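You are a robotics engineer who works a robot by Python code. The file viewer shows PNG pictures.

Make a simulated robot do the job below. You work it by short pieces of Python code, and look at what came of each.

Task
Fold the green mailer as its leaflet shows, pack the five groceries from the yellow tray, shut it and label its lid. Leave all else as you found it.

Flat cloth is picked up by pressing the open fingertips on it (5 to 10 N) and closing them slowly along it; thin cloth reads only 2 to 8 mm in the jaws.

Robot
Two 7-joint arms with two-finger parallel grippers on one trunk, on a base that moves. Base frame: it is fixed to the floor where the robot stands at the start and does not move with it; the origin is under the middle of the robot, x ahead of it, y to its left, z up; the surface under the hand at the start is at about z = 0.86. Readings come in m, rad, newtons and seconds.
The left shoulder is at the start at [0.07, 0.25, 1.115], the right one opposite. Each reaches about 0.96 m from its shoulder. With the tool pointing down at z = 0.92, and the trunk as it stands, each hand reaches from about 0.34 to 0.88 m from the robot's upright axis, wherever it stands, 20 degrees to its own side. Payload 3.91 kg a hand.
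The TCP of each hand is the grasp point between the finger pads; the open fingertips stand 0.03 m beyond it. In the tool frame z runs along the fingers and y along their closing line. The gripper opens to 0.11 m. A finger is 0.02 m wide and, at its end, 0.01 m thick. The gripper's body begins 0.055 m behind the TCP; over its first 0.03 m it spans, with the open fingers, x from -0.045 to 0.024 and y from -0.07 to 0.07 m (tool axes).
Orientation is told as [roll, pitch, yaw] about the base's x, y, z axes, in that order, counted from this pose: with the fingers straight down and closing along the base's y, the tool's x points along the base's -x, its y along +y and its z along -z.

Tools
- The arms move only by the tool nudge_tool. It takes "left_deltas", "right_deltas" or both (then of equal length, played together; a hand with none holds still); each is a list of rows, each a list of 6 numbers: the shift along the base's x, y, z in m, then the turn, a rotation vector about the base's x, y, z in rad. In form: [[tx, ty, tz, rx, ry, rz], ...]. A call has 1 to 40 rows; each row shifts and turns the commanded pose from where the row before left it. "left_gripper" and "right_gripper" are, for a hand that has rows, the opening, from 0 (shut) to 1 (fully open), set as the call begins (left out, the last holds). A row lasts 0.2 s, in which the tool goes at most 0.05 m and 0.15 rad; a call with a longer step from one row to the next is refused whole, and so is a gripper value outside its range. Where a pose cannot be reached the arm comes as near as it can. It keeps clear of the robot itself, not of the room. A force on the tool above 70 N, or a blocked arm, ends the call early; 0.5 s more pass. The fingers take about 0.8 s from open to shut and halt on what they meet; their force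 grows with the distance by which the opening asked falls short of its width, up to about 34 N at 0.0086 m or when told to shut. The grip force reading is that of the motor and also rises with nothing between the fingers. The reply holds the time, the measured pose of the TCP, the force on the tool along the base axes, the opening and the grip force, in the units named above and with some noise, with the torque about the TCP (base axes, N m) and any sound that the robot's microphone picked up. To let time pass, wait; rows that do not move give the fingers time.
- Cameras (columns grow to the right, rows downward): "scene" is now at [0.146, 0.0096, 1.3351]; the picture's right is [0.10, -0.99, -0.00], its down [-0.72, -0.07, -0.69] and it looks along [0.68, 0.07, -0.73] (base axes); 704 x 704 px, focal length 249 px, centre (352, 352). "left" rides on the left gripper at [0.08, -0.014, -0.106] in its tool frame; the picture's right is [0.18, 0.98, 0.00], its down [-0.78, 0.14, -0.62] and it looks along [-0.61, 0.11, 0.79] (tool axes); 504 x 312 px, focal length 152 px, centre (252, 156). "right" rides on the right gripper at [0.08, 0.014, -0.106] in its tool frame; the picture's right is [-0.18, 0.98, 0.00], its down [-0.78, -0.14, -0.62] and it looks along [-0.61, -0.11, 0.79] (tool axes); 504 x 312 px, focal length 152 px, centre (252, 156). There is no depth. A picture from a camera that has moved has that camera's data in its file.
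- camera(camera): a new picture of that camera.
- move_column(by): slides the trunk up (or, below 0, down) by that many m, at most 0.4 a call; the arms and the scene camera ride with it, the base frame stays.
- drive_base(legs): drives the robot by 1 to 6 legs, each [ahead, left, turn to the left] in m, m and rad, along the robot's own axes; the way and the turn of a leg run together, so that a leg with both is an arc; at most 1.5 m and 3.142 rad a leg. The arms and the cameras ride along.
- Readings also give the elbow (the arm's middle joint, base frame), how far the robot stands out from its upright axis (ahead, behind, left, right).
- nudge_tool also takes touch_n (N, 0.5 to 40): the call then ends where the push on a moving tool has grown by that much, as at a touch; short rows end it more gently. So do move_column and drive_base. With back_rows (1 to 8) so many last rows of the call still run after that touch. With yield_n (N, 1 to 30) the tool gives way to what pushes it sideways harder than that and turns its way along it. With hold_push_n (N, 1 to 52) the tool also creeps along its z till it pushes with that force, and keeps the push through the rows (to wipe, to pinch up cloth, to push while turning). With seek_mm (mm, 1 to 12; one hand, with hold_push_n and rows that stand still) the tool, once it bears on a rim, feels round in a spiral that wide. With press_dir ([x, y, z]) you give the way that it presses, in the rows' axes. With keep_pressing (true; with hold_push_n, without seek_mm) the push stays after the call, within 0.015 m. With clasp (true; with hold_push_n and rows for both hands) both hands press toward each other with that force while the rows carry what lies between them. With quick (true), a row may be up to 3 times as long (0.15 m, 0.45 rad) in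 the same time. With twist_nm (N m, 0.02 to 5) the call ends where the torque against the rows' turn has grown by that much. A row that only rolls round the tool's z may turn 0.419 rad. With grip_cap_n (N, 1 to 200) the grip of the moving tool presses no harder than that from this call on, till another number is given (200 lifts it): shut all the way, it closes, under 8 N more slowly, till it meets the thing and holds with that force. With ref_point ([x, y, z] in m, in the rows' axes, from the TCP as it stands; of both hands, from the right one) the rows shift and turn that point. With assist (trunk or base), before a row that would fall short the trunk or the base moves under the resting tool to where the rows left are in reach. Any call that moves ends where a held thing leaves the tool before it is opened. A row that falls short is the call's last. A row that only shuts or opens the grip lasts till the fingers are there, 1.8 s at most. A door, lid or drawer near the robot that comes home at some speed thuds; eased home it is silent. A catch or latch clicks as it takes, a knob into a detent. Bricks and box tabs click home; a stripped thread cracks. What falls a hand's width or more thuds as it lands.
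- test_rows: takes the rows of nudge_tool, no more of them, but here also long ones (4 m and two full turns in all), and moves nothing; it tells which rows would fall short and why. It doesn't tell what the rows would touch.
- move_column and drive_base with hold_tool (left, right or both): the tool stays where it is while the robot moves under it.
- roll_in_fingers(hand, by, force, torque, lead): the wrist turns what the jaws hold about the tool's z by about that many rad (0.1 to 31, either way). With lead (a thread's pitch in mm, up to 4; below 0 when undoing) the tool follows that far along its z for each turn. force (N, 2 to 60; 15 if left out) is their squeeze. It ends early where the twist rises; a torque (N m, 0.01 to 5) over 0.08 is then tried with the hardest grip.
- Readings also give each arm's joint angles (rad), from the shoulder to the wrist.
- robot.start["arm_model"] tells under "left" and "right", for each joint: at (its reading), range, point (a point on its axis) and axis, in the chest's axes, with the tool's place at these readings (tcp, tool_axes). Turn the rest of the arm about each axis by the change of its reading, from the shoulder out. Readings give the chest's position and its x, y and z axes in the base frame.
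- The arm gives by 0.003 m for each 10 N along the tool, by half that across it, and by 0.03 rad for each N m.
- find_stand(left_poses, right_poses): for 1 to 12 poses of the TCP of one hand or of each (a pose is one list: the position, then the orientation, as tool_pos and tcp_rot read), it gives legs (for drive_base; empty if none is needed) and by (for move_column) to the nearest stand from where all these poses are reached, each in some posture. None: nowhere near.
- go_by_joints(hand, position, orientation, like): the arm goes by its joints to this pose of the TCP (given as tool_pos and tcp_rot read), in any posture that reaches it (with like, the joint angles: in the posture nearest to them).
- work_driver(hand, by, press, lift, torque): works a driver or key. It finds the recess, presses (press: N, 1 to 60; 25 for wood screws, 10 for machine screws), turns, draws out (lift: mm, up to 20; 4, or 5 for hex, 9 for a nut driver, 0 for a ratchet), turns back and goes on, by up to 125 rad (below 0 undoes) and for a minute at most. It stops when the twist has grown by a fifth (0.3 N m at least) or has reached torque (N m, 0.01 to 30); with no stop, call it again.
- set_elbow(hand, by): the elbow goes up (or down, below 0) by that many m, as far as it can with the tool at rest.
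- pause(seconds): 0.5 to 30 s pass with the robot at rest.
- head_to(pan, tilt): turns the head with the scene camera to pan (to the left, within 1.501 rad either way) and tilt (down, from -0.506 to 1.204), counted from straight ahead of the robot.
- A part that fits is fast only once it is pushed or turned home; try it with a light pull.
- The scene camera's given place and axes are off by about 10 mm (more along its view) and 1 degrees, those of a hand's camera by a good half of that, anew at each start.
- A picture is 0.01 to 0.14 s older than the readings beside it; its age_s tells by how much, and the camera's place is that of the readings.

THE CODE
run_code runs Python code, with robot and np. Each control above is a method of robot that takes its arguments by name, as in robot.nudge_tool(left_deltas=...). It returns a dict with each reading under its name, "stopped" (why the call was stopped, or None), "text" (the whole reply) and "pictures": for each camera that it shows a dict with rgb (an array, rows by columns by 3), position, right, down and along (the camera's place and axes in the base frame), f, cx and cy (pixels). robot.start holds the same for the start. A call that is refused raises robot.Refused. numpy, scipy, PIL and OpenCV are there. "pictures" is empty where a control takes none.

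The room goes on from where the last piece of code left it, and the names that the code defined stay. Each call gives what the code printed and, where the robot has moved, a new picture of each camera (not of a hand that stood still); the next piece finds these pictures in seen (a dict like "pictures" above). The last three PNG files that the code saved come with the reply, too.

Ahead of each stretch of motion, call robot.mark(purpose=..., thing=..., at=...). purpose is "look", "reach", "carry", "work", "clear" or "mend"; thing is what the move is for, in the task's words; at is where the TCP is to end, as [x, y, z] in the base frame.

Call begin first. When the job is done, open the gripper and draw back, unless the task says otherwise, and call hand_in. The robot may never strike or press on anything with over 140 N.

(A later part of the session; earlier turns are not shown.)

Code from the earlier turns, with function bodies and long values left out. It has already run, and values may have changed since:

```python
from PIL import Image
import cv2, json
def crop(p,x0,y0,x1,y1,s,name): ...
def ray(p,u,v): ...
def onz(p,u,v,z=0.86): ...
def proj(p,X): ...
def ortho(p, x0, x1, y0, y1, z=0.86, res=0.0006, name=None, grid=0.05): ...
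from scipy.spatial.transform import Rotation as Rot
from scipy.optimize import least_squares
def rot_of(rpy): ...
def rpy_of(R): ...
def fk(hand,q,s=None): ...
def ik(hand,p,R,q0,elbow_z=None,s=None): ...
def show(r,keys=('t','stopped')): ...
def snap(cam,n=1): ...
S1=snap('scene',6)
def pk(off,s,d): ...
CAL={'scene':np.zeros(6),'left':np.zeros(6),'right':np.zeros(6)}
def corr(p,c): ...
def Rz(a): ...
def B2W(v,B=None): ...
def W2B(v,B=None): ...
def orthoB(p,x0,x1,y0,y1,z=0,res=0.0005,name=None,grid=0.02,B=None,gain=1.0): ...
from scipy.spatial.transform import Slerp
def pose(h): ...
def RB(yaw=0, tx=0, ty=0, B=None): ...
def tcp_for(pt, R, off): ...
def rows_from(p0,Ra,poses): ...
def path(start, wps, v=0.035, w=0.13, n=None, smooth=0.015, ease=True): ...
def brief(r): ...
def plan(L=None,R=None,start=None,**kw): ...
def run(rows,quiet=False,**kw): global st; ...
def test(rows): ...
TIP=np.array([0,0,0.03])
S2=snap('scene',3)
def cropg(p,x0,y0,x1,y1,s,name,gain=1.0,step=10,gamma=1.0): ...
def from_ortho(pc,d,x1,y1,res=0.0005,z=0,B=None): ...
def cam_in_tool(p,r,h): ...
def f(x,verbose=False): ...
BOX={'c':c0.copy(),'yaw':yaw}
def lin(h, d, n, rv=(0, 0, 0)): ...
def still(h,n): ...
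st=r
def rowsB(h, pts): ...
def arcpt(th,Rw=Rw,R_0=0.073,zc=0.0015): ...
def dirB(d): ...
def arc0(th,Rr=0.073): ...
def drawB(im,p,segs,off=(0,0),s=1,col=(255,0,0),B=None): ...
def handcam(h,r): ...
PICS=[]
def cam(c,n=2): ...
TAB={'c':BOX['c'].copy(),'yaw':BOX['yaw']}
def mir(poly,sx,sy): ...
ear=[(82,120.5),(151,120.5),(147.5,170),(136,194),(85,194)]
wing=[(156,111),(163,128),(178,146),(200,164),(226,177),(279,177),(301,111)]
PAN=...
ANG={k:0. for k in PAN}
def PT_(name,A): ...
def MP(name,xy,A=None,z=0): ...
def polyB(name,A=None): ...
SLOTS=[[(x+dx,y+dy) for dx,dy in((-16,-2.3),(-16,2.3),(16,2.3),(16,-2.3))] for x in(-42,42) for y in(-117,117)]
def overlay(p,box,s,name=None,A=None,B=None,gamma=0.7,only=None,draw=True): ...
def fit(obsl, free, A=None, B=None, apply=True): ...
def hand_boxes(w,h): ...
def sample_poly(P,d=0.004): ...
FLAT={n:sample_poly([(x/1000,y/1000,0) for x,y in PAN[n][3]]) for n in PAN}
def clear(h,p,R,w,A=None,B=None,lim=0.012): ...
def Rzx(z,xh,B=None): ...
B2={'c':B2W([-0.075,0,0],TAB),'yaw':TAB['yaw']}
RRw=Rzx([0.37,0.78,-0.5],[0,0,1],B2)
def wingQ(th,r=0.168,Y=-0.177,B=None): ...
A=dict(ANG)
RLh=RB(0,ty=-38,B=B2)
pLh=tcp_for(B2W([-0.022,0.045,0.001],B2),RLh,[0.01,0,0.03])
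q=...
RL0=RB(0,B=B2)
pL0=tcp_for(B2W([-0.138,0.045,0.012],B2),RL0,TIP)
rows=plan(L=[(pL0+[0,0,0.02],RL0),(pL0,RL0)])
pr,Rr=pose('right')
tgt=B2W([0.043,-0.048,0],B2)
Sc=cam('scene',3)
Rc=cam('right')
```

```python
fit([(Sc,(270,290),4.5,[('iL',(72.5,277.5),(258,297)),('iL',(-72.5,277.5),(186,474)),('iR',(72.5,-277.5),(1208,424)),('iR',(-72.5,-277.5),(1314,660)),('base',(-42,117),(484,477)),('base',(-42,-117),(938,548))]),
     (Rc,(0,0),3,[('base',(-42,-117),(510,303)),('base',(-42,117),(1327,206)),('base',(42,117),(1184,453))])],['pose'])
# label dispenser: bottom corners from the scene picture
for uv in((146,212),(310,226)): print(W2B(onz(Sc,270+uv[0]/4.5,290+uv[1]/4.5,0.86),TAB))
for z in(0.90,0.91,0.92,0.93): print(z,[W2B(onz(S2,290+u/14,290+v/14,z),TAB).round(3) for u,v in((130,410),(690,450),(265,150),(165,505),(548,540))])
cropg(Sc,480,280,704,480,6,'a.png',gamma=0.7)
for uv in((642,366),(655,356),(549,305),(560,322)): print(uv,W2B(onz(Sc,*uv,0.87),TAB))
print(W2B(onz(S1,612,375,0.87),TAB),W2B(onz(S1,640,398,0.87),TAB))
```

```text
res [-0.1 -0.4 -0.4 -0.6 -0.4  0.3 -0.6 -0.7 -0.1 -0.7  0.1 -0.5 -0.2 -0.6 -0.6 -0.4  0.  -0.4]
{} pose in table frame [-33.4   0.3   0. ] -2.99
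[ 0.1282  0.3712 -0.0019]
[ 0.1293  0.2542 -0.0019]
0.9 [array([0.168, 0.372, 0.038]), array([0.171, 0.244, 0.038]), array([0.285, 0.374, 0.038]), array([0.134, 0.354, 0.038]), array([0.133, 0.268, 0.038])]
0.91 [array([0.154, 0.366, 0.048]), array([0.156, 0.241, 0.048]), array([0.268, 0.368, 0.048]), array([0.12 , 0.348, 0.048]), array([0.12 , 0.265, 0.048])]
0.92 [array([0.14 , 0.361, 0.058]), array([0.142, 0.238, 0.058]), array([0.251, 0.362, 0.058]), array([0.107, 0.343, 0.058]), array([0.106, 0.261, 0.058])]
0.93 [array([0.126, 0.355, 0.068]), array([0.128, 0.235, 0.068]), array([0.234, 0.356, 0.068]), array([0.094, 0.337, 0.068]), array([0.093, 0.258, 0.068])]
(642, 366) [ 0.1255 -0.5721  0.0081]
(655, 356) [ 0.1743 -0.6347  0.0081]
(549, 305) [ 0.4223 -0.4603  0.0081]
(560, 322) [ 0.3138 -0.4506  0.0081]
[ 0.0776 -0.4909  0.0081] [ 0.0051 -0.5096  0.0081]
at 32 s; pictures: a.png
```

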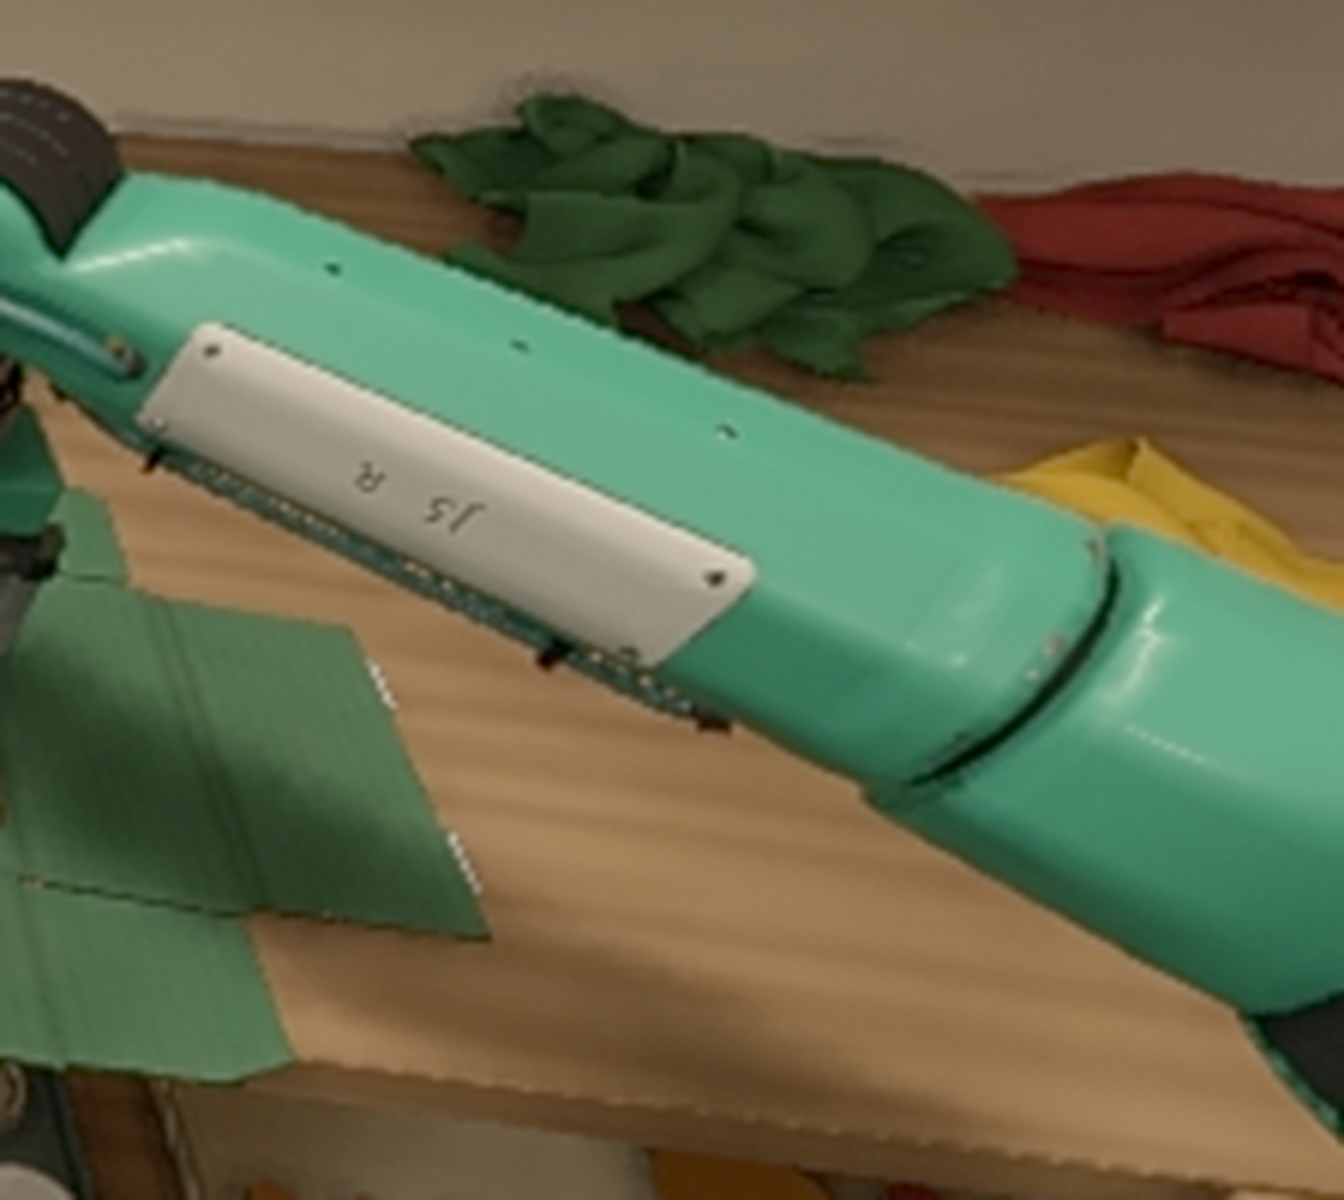

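```python
pl,Rl=pose('left')
tl=B2W([-0.213,0.078,0.047],TAB)
robot.mark(purpose='clear',thing='green mailer: room for the right hand',at=tl.tolist())
run(plan(L=[(tl,Rl)]),quiet=True)
pr,Rr=pose('right')
tgt=pr+Rz(TAB['yaw'])@np.array([-0.066,0.0,0])
robot.mark(purpose='work',thing='green mailer: draw the blank over the table edge',at=tgt.tolist())
r=run(plan(R=[(tgt,Rz(np.radians(8))@Rr)],v=0.012),hold_push_n=16)
Sc=cam('scene',3); Rc=cam('right'); Lc=cam('left')
overlay(Sc,(270,290,570,490),4.5,'a.png',B=B2)
overlay(Rc,(0,0,504,200),3,'b.png',B=B2)
```

```text
t=34.4 stopped=None
 left: B=[-183.7   67.7   45.6] rpy=[-0.1  0.4 12.1] F_B=[-0.8 -0.5 -0.2] T_B=[-0.   -0.01  0.  ] w=0.1101 g=0.1 elb=[0.4  0.35 1.32]
 right: B=[-58.8 -52.3  31.7] rpy=[-0.1 -0.4 20.7] F_B=[ 7.9 -0.1 16.5] T_B=[-0.2  -0.14  0.04] w=0.1097 g=0.1 elb=[ 0.43 -0.4   1.06]
 >> right joints allow a turn about the tool's z of: [5.236, -0.873]
at 34 s; pictures: scene, right, left, a.png, b.png
```

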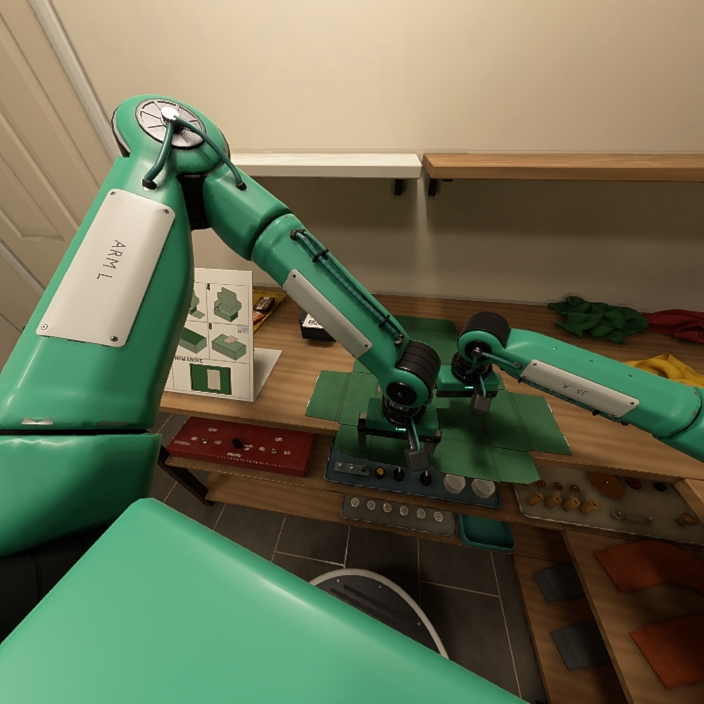

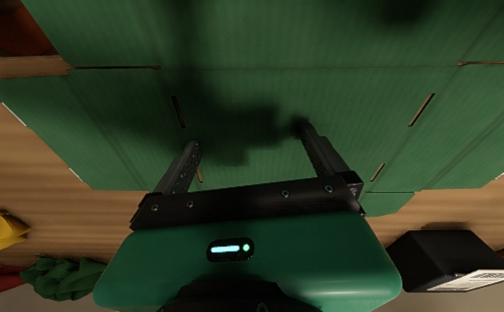

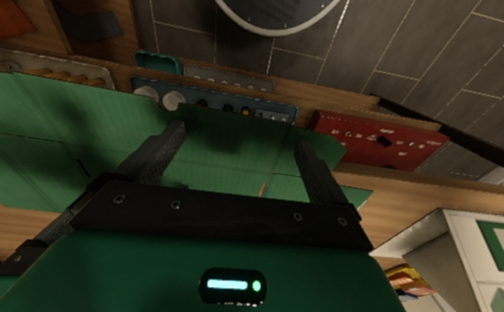

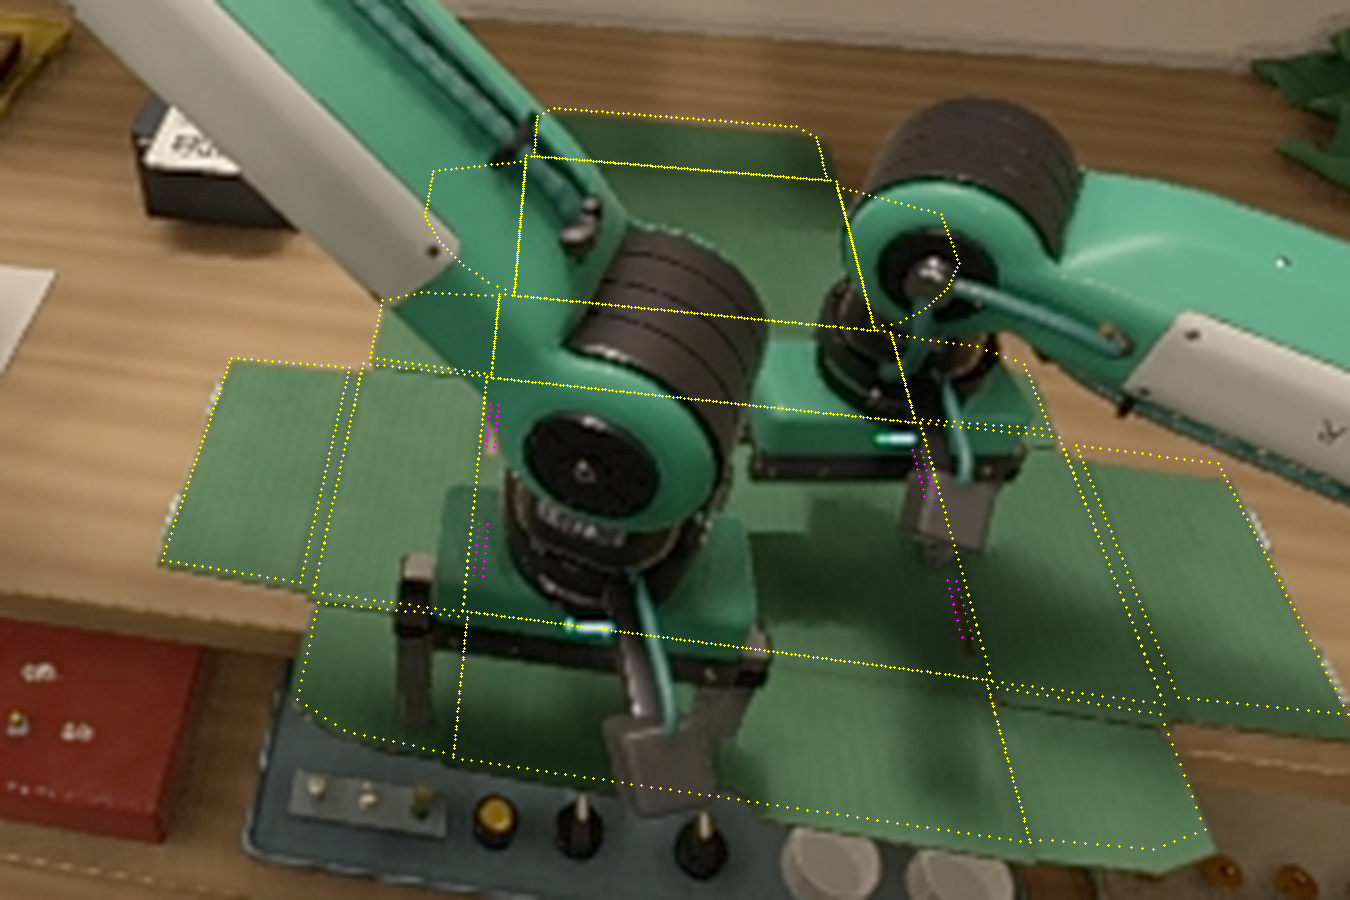

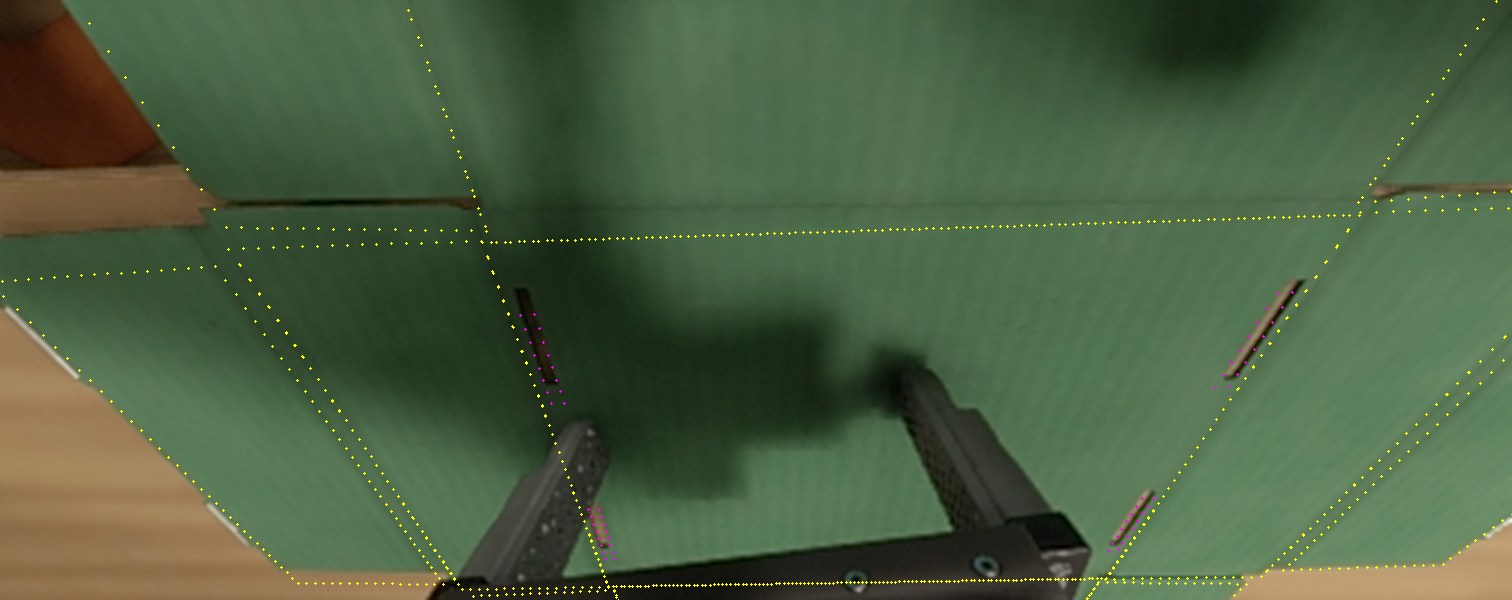

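```python
fit([(Sc,(270,290),4.5,[('iL',(72.5,277.5),(231,359)),('iL',(-72.5,277.5),(159,566)),('iR',(72.5,-277.5),(1231,479))]),
     (Rc,(0,0),3,[('base',(-42,-117),(536,336)),('base',(-42,117),(1265,329)),('base',(42,117),(1132,518))])],['pose'])
RRw=Rzx([0.37,0.78,-0.5],[0,0,1]); RL0=RB(0)
pL0=tcp_for(B2W([-0.137,0.045,0.004]),RL0,TIP)
pr,Rr=pose('right')
pW=wingQ(11,Y=-0.228,B=BOX)+Rz(BOX['yaw'])@np.array([-0.02,0,0])
Rm=Slerp([0,1],Rot.from_matrix([Rr,RRw]))(0.08).as_matrix(); Rm2=Slerp([0,1],Rot.from_matrix([Rr,RRw]))(0.75).as_matrix()
rows=plan(R=[(pr+[0,-0.005,0.03],Rm),(B2W([0.17,-0.21,0.075]),Rm2),(pW,RRw)],L=[(pose('left')[0],pose('left')[1]),(pL0+[0,0,0.008],RL0),(pL0,RL0)])
test(rows)
for p,R in path(pose('right'),[(pr+[0,-0.005,0.03],Rm),(B2W([0.17,-0.21,0.075]),Rm2),(pW,RRw)]): print((W2B(p)*1000).round(),clear('right',p,R,0.05,lim=0.01))
```

```text
res [ 0.3  0.4 -0.  -0.5 -0.3  0.4  0.3  0.1 -0.5 -0.2  0.4 -0.3]
{} pose in table frame [-82.   -0.1   0. ] -0.97
{'left_deltas': 19, 'right_deltas': 19} every row is in reach
[-12. -51.  42.] {}
[-11. -56.  60.] {}
[  3. -68.  63.] {}
[ 18. -81.  64.] {}
[ 33. -93.  65.] {}
[  49. -106.   66.] {}
[  64. -119.   67.] {}
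[  79. -132.   68.] {}
[  94. -145.   70.] {}
[ 109. -158.   71.] {}
[ 124. -171.   72.] {}
[ 140. -184.   73.] {}
[ 155. -197.   74.] {}
[ 170. -209.   74.] {}
[ 182. -214.   65.] {}
[ 194. -218.   56.] {}
[ 206. -222.   46.] {}
[ 218. -226.   37.] {}
[ 224. -228.   32.] {}
at 34 s; pictures: scene
```

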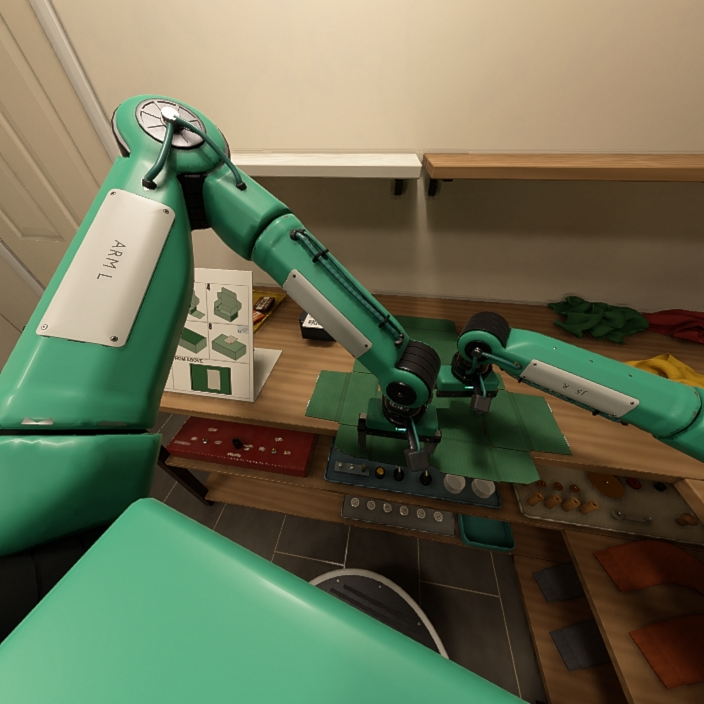

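```python
pW=pW+[0,0,0.004]
rows=plan(R=[(pr+[0,-0.005,0.035],Rm),(B2W([0.17,-0.21,0.078]),Rm2),(pW,RRw)],L=[(pL0+[0,0,0.010],RL0),(pL0,RL0)])
robot.mark(purpose='reach',thing='green mailer: beside the lid wing (right), over the overhang (left)',at=pW.tolist())
r=run(rows,right_gripper=0.0)
robot.mark(purpose='work',thing='green mailer: tip the lid up over the table edge',at=(pL0-[0,0,0.011]).tolist())
r=run(lin('left',[0,0,-(W2B(pose('left')[0])[2]-0.031)-0.008],5))
Sc=cam('scene',3); Rc=cam('right'); Lc=cam('left')
A=dict(ANG,base=9,piv=-0.092)
overlay(Sc,(270,270,620,490),4,'a.png',A=A)
overlay(Rc,(0,0,504,200),3,'b.png',A=A)
```

```text
t=39.2 stopped=None
 left: B=[-138.2   46.8   35.1] rpy=[ 0.2  0.  11.6] F_B=[-0.1 -0.4  1.2] T_B=[-0.03  0.03 -0.04] w=0.1101 g=0.1 elb=[0.42 0.32 1.31]
 right: B=[ 220.2 -227.    27.9] rpy=[   0.5   60.  -103.4] F_B=[ 0.2  0.8 -0.7] T_B=[ 0.    0.   -0.01] w=0.0002 g=19.8 elb=[ 0.39 -0.44  0.98]
 >> left joints allow a turn about the tool's z of: [4.887, -1.745] | right joints allow a turn about the tool's z of: [4.887, -1.745]
t=40.5 stopped=None
 left: B=[-138.6   46.2   23.4] rpy=[ 0.1  0.  11.6] F_B=[-1.5 -0.2  4.5] T_B=[-0.02  0.04  0.04] w=0.1099 g=0.1 elb=[0.42 0.32 1.3 ]
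 right: B=[ 220.1 -227.    27.7] rpy=[   0.5   60.  -103.4] F_B=[ 0.  -0.4  0.1] T_B=[-0.01 -0.01  0.  ] w=0.0002 g=20.1 elb=[ 0.39 -0.44  0.98]
 >> left joints allow a turn about the tool's z of: [4.887, -1.571]
at 41 s; pictures: scene, right, left, a.png, b.png
```

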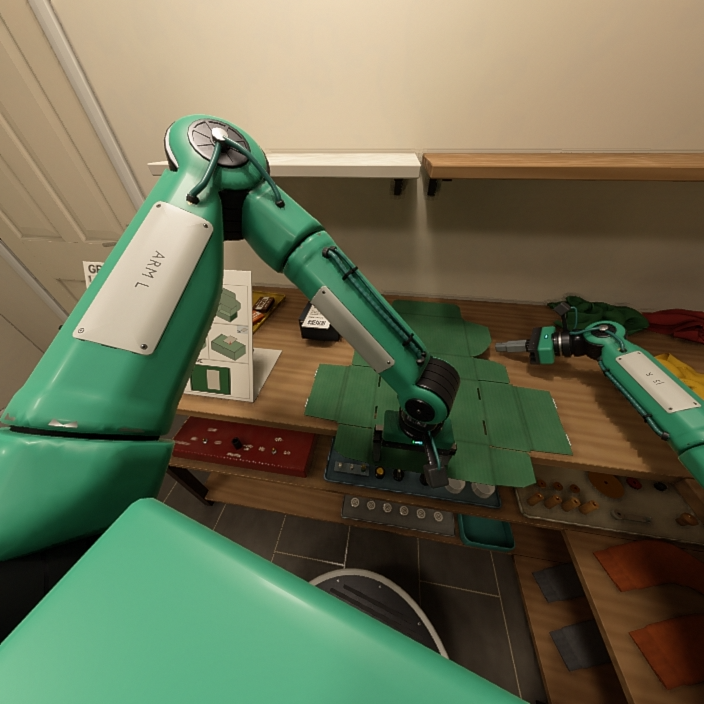

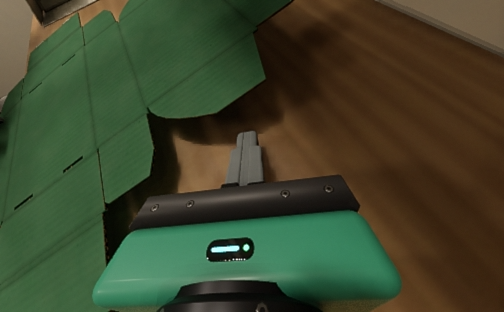

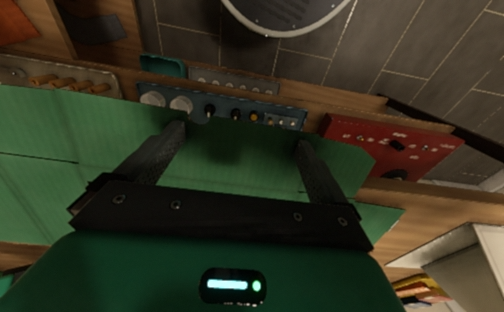

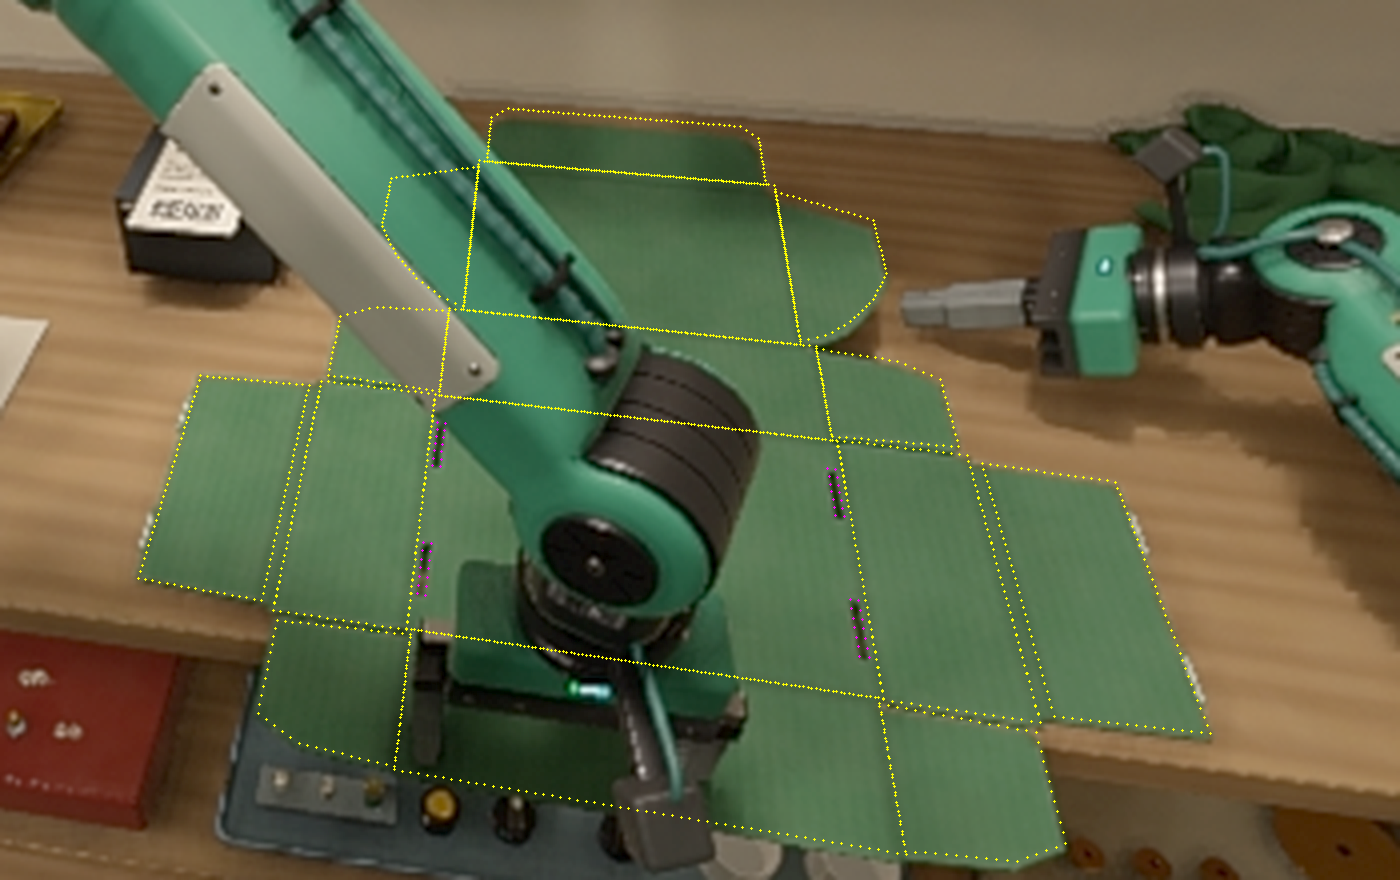

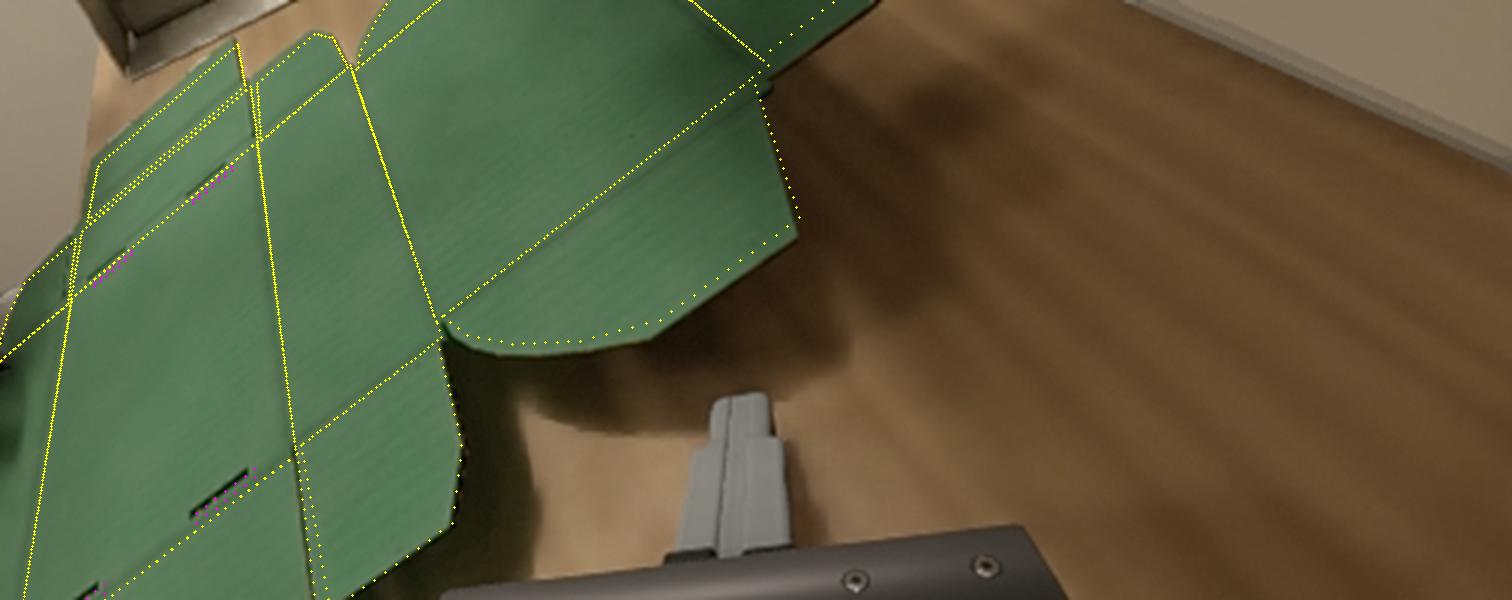

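```python
pQ=B2W([0.247,-0.173,0.029])
robot.mark(purpose='reach',thing='green mailer: under the lid wing',at=pQ.tolist())
r=run(plan(R=[(pQ,RRw)],v=0.02),quiet=True)
RLh=RB(0,ty=-38); pLh=tcp_for(B2W([-0.020,0.045,0.001]),RLh,[0.01,0,0.03])
pl,Rl=pose('left'); Rm=Slerp([0,1],Rot.from_matrix([Rl,RLh]))
robot.mark(purpose='reach',thing='green mailer: hold the base down',at=pLh.tolist())
r=run(plan(L=[(pl+[0,0,0.022],Rl),(pLh+[0,0,0.028],RLh),(pLh+[0,0,0.002],RLh)],v=0.025))
r=run(still('left',5),hold_push_n=25,press_dir=[0,0,-1],keep_pressing=True)
Sc=cam('scene',3); Rc=cam('right'); Lc=cam('left')
A=dict(ANG,K=12)
overlay(Sc,(270,270,620,490),4,'a.png',A=A)
overlay(Rc,(0,0,504,200),3,'b.png',A=A)
overlay(Lc,(0,0,504,200),3,'c.png',A=A)
```

```text
t=44.2 stopped=None
 left: B=[-29.1  45.1  34.9] rpy=[  0.2 -38.3  11.1] F_B=[ 1.6 -1.   3.6] T_B=[-0.11 -0.1   0.11] w=0.1099 g=0.0 elb=[0.42 0.28 1.31]
 right: B=[ 247.3 -171.7   30. ] rpy=[   0.6   60.3 -103.9] F_B=[ 0.3  0.3 -1.3] T_B=[ 0.02 -0.06  0.01] w=0.0002 g=19.7 elb=[ 0.42 -0.4   0.98]
 >> left joints allow a turn about the tool's z of: [5.585, -1.396]
t=45.4 stopped=None
 left: B=[-29.3  44.9  31. ] rpy=[  0.1 -39.4  11.2] F_B=[ 2.9  3.7 24.2] T_B=[-0.03 -0.35  0.02] w=0.1099 g=0.0 elb=[0.42 0.28 1.3 ]
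 right: B=[ 248.5 -172.6   30.6] rpy=[   0.6   60.3 -103.9] F_B=[ 0.8 -1.2 -1.9] T_B=[ 0.06 -0.    0.  ] w=0.0002 g=19.1 elb=[ 0.42 -0.39  0.98]
 >> left joints allow a turn about the tool's z of: [5.585, -1.396]
at 45 s; pictures: scene, right, left, a.png, b.png, c.png
```

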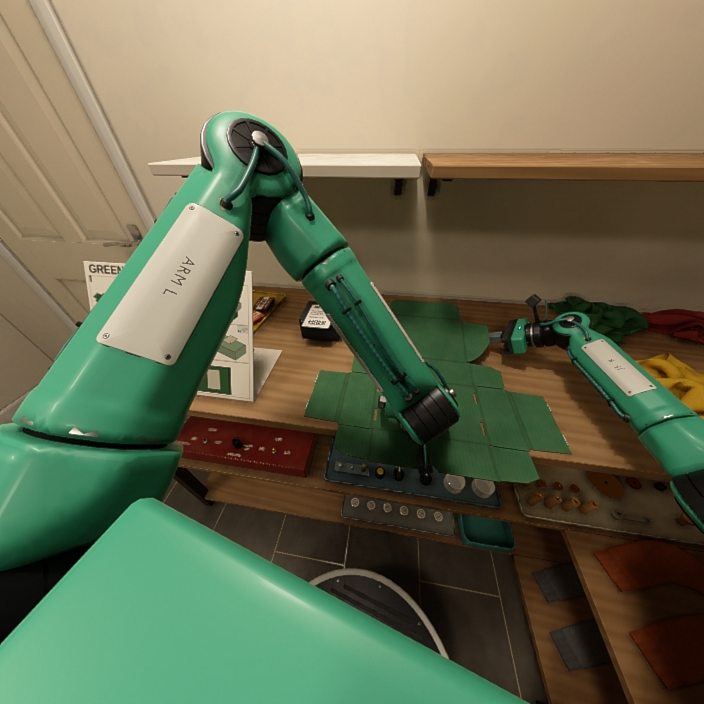

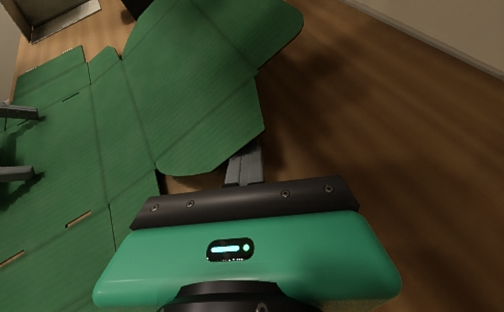

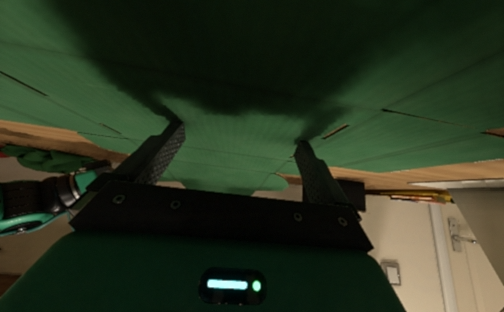

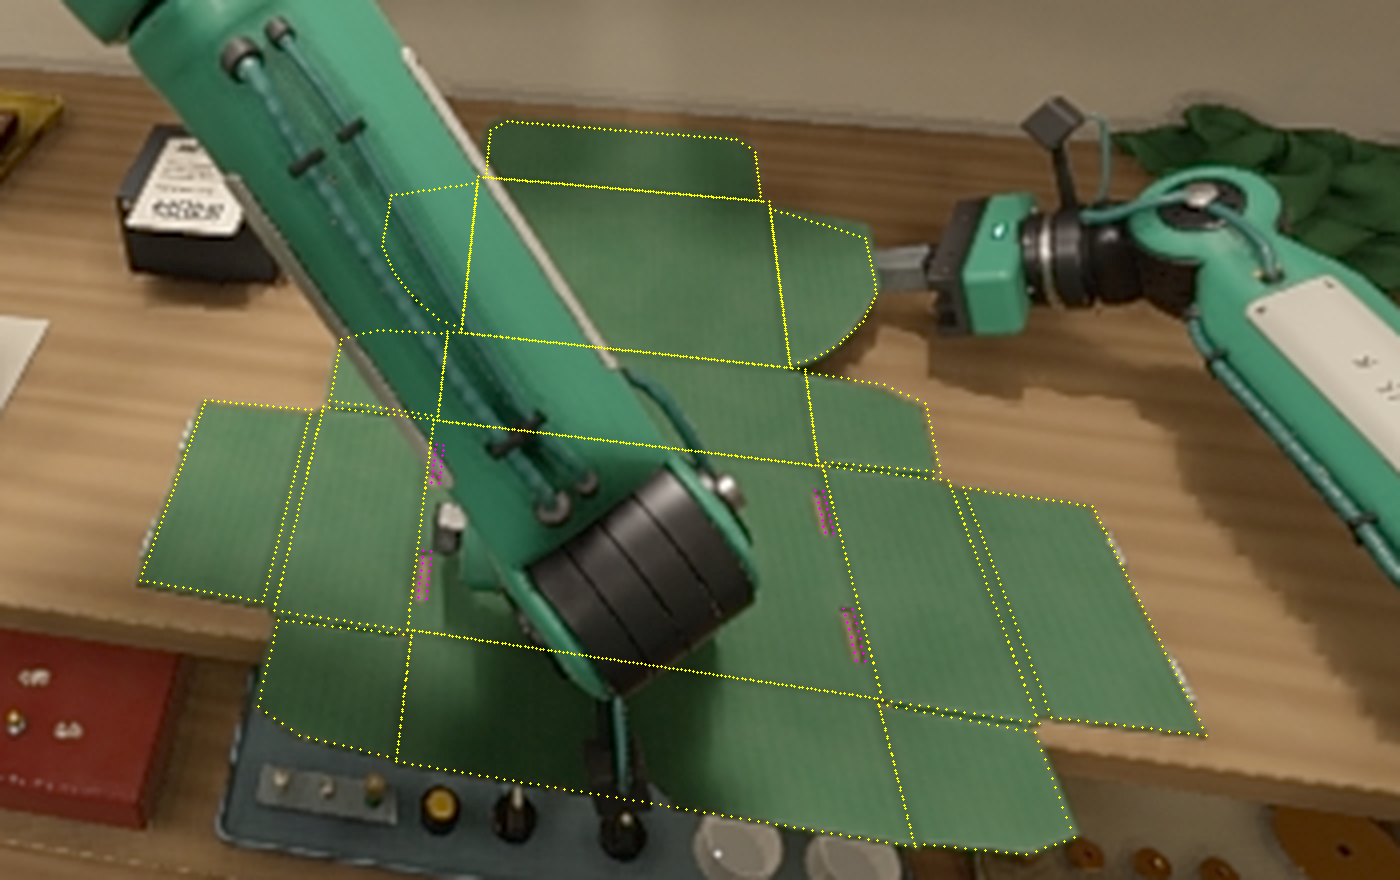

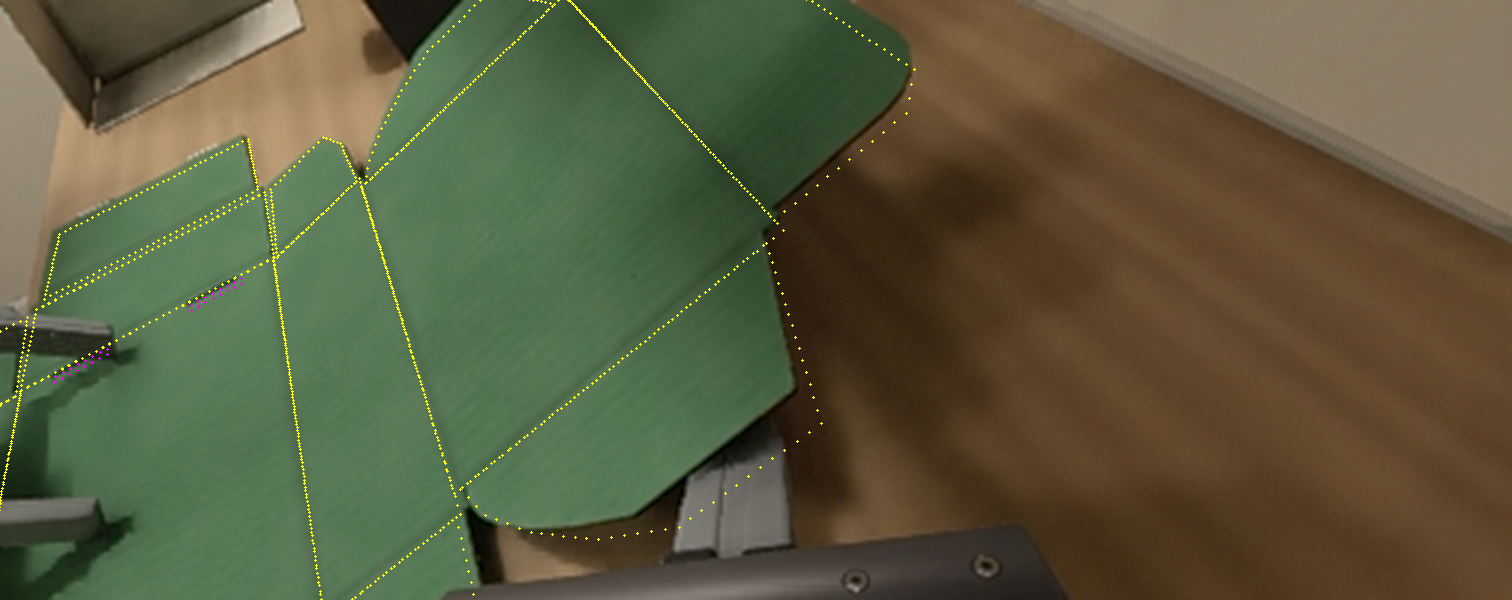

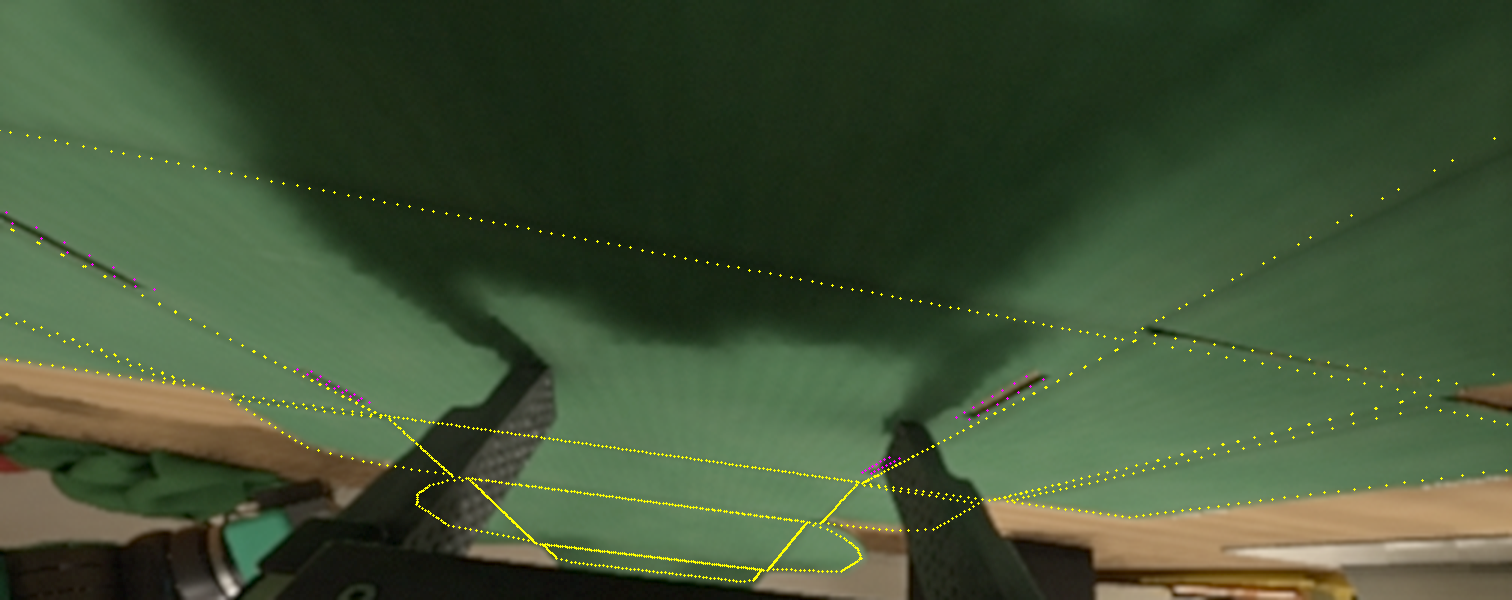

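```python
def warc(a0,a1,step=7,Y=-0.170,r=0.170):
    n=max(1,int(np.ceil(abs(a1-a0)/step))); return [(wingQ(a,r=r,Y=Y,B=BOX),RRw) for a in np.linspace(a0,a1,n+1)[1:]]
robot.mark(purpose='work',thing='green mailer: fold the back wall up',at=wingQ(115,r=0.17,Y=-0.17,B=BOX).tolist())
r=run(plan(R=warc(10,60),v=0.02,smooth=0.002))
Sc=cam('scene',3); Rc=cam('right')
A=dict(ANG,K=58,lid=6,wR=10)
overlay(Sc,(270,200,620,490),3.5,'a.png',A=A)
overlay(Rc,(0,0,504,230),3,'b.png',A=A)
```

```text
t=47.6 stopped=None
 left: B=[-29.3  44.9  31. ] rpy=[  0.1 -39.4  11.2] F_B=[ 2.5  3.8 24.5] T_B=[-0.05 -0.32  0.04] w=0.1099 g=0.0 elb=[0.42 0.28 1.3 ]
 right: B=[ 162.5 -171.1  147.8] rpy=[  -0.3   59.9 -104.8] F_B=[ 2.6 -2.4  0.3] T_B=[-0.   -0.06 -0.14] w=0.0002 g=19.9 elb=[ 0.38 -0.48  1.02]
 >> right joints allow a turn about the tool's z of: [4.712, -2.094]
at 48 s; pictures: scene, right, a.png, b.png
```

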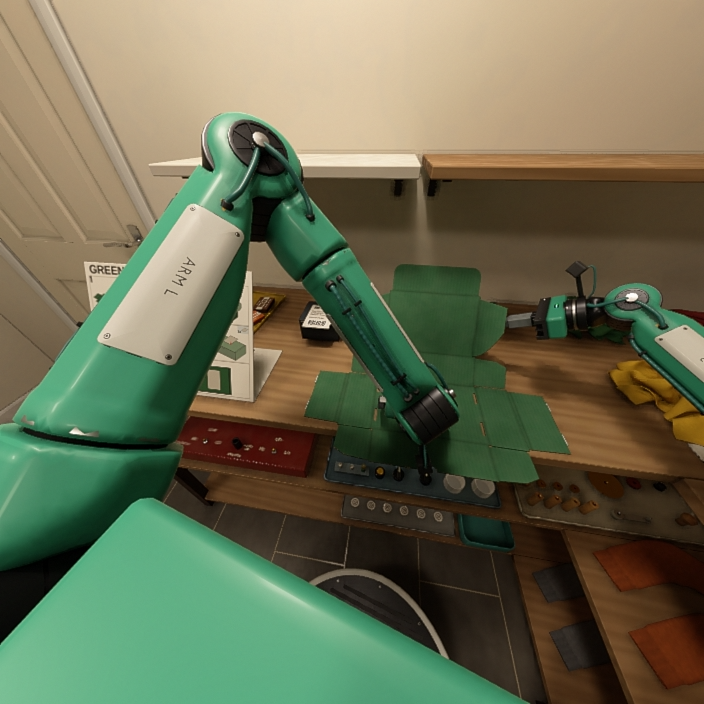

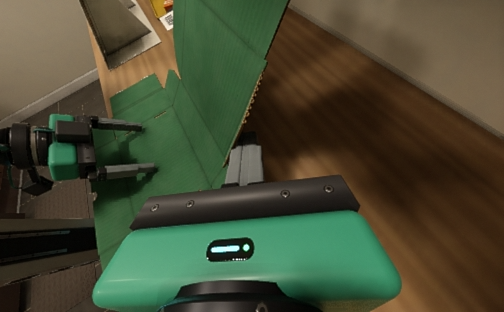

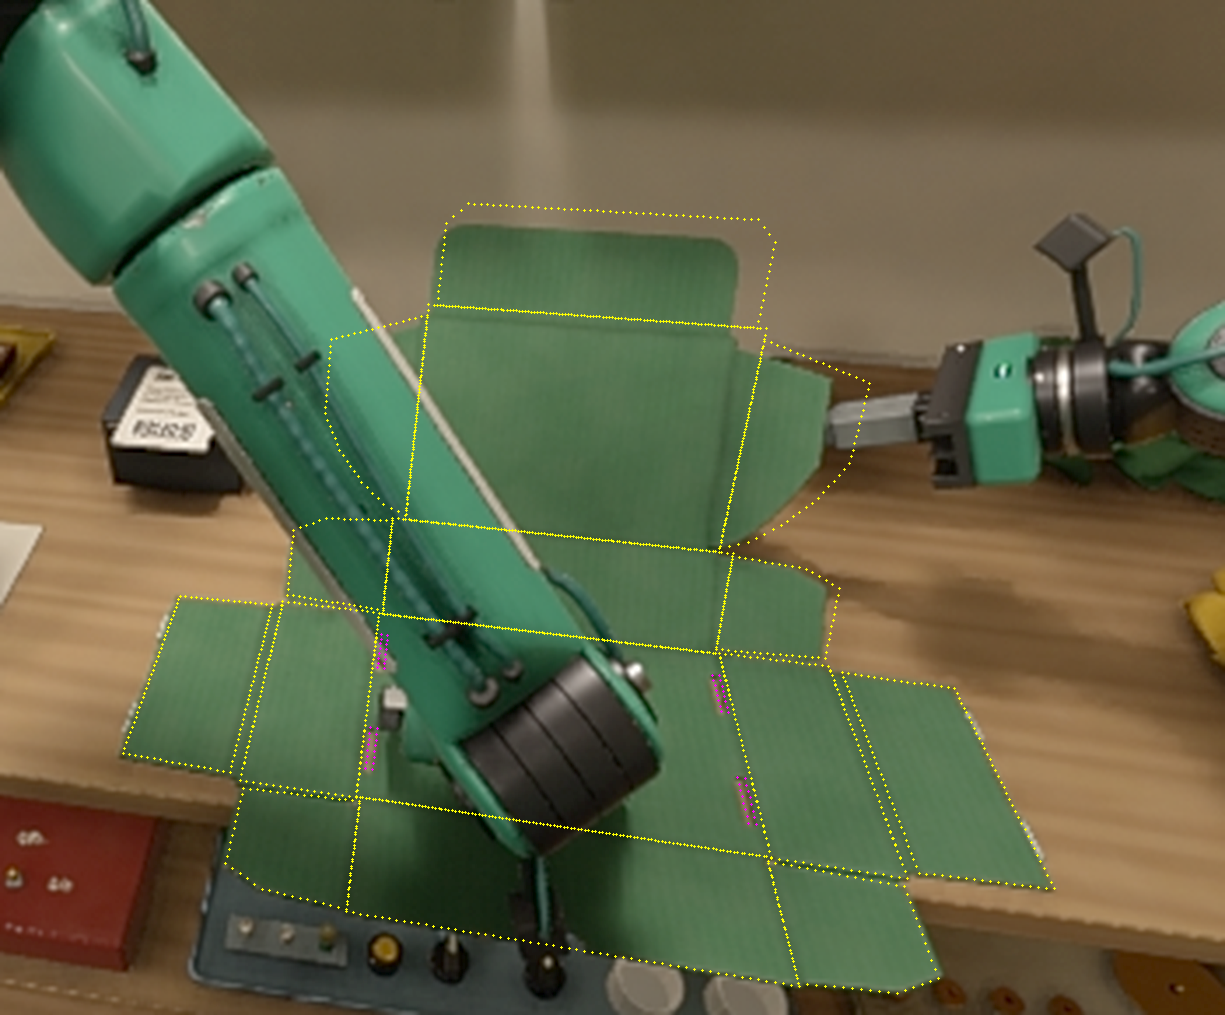

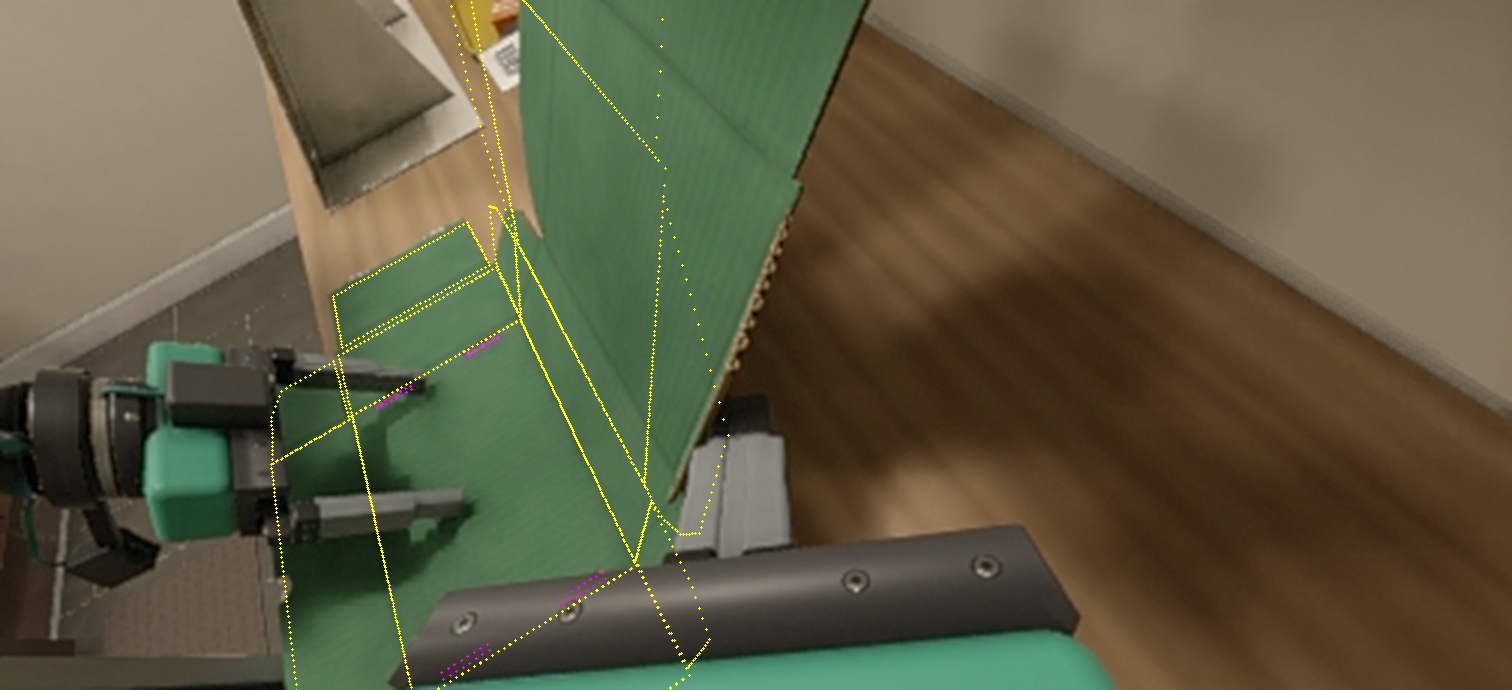

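```python
fit([(Sc,(270,200),3.5,[('tuck',(375,-92),(722,238)),('tuck',(375,92),(458,226)),('lid',(308,-111),(737,338)),('wR',(279,-177),(831,378)),('wR',(226,-177),(822,452)),('eKR',(136,-194),(826,592))]),
     (Rc,(0,0),3,[('lid',(308,-111),(801,183)),('K',(153,116),(541,238))])],['K','lid','wR'],A=A)
RR2=Rzx([0.05,0.87,-0.42],[0,0,1])
def tipQ(th,R,r=0.165,Y=-0.108):
    a=np.radians(th); return tcp_for(B2W([0.079+r*np.cos(a),Y,r*np.sin(a)]),R,TIP)
for th,Y in((60,-0.125),(75,-0.112),(90,-0.108),(105,-0.108),(120,-0.108)):
    A=dict(ANG,K=th,lid=8,wR=18); p=tipQ(th,RR2,Y=Y); print(th,(W2B(p)*1000).round(),clear('right',p,RR2,0,A),'|',clear('left',*pose('left'),0.11,A))
print(W2B(pose('right')[0]+pose('right')[1]@TIP))
```

```text
res [ 0.9  0.1  1.6 -0.8  1.  -0.7  0.5  1.8  0.   2.   1.5 -1.5  0.1  2.2 -0.8  1.8]
{'K': np.float64(46.1), 'lid': np.float64(5.8), 'wR': np.float64(-0.9)} pose in table frame [-82.   -0.1   0. ] -0.97
60 [ 160. -152.  156.] {'f-:lid': 9, 'f-:wR': 3, 'F-:wR': 0} | {'f+:base': 2, 'f-:base': 2, 'f+:table': 3, 'f-:table': 3}
75 [ 120. -139.  172.] {'f+:lid': 11, 'f-:lid': 2, 'f+:wR': 11, 'f-:wR': 2, 'F-:wR': 0, 'body:wR': 11} | {'f+:base': 2, 'f-:base': 2, 'f+:table': 3, 'f-:table': 3}
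90 [  77. -135.  178.] {'f+:lid': 11, 'f-:lid': 2, 'f+:wR': 11, 'f-:wR': 2, 'F-:wR': 3, 'body:wR': 10} | {'f+:base': 2, 'f-:base': 2, 'f+:table': 3, 'f-:table': 3}
105 [  35. -135.  172.] {'f+:lid': 9, 'f-:lid': 0, 'f+:wR': 9, 'f-:wR': 1, 'F-:wR': 4} | {'f+:base': 2, 'f-:base': 2, 'f+:table': 3, 'f-:table': 3}
120 [  -5. -135.  156.] {'f+:lid': 7, 'f-:lid': 0, 'f+:wR': 7, 'f-:wR': 1, 'F-:wR': 7} | {'f+:base': 2, 'f-:base': 2, 'f+:table': 3, 'f-:table': 3}
[ 0.1738 -0.1477  0.1328]
at 48 s; pictures: none, as the robot has not moved
```

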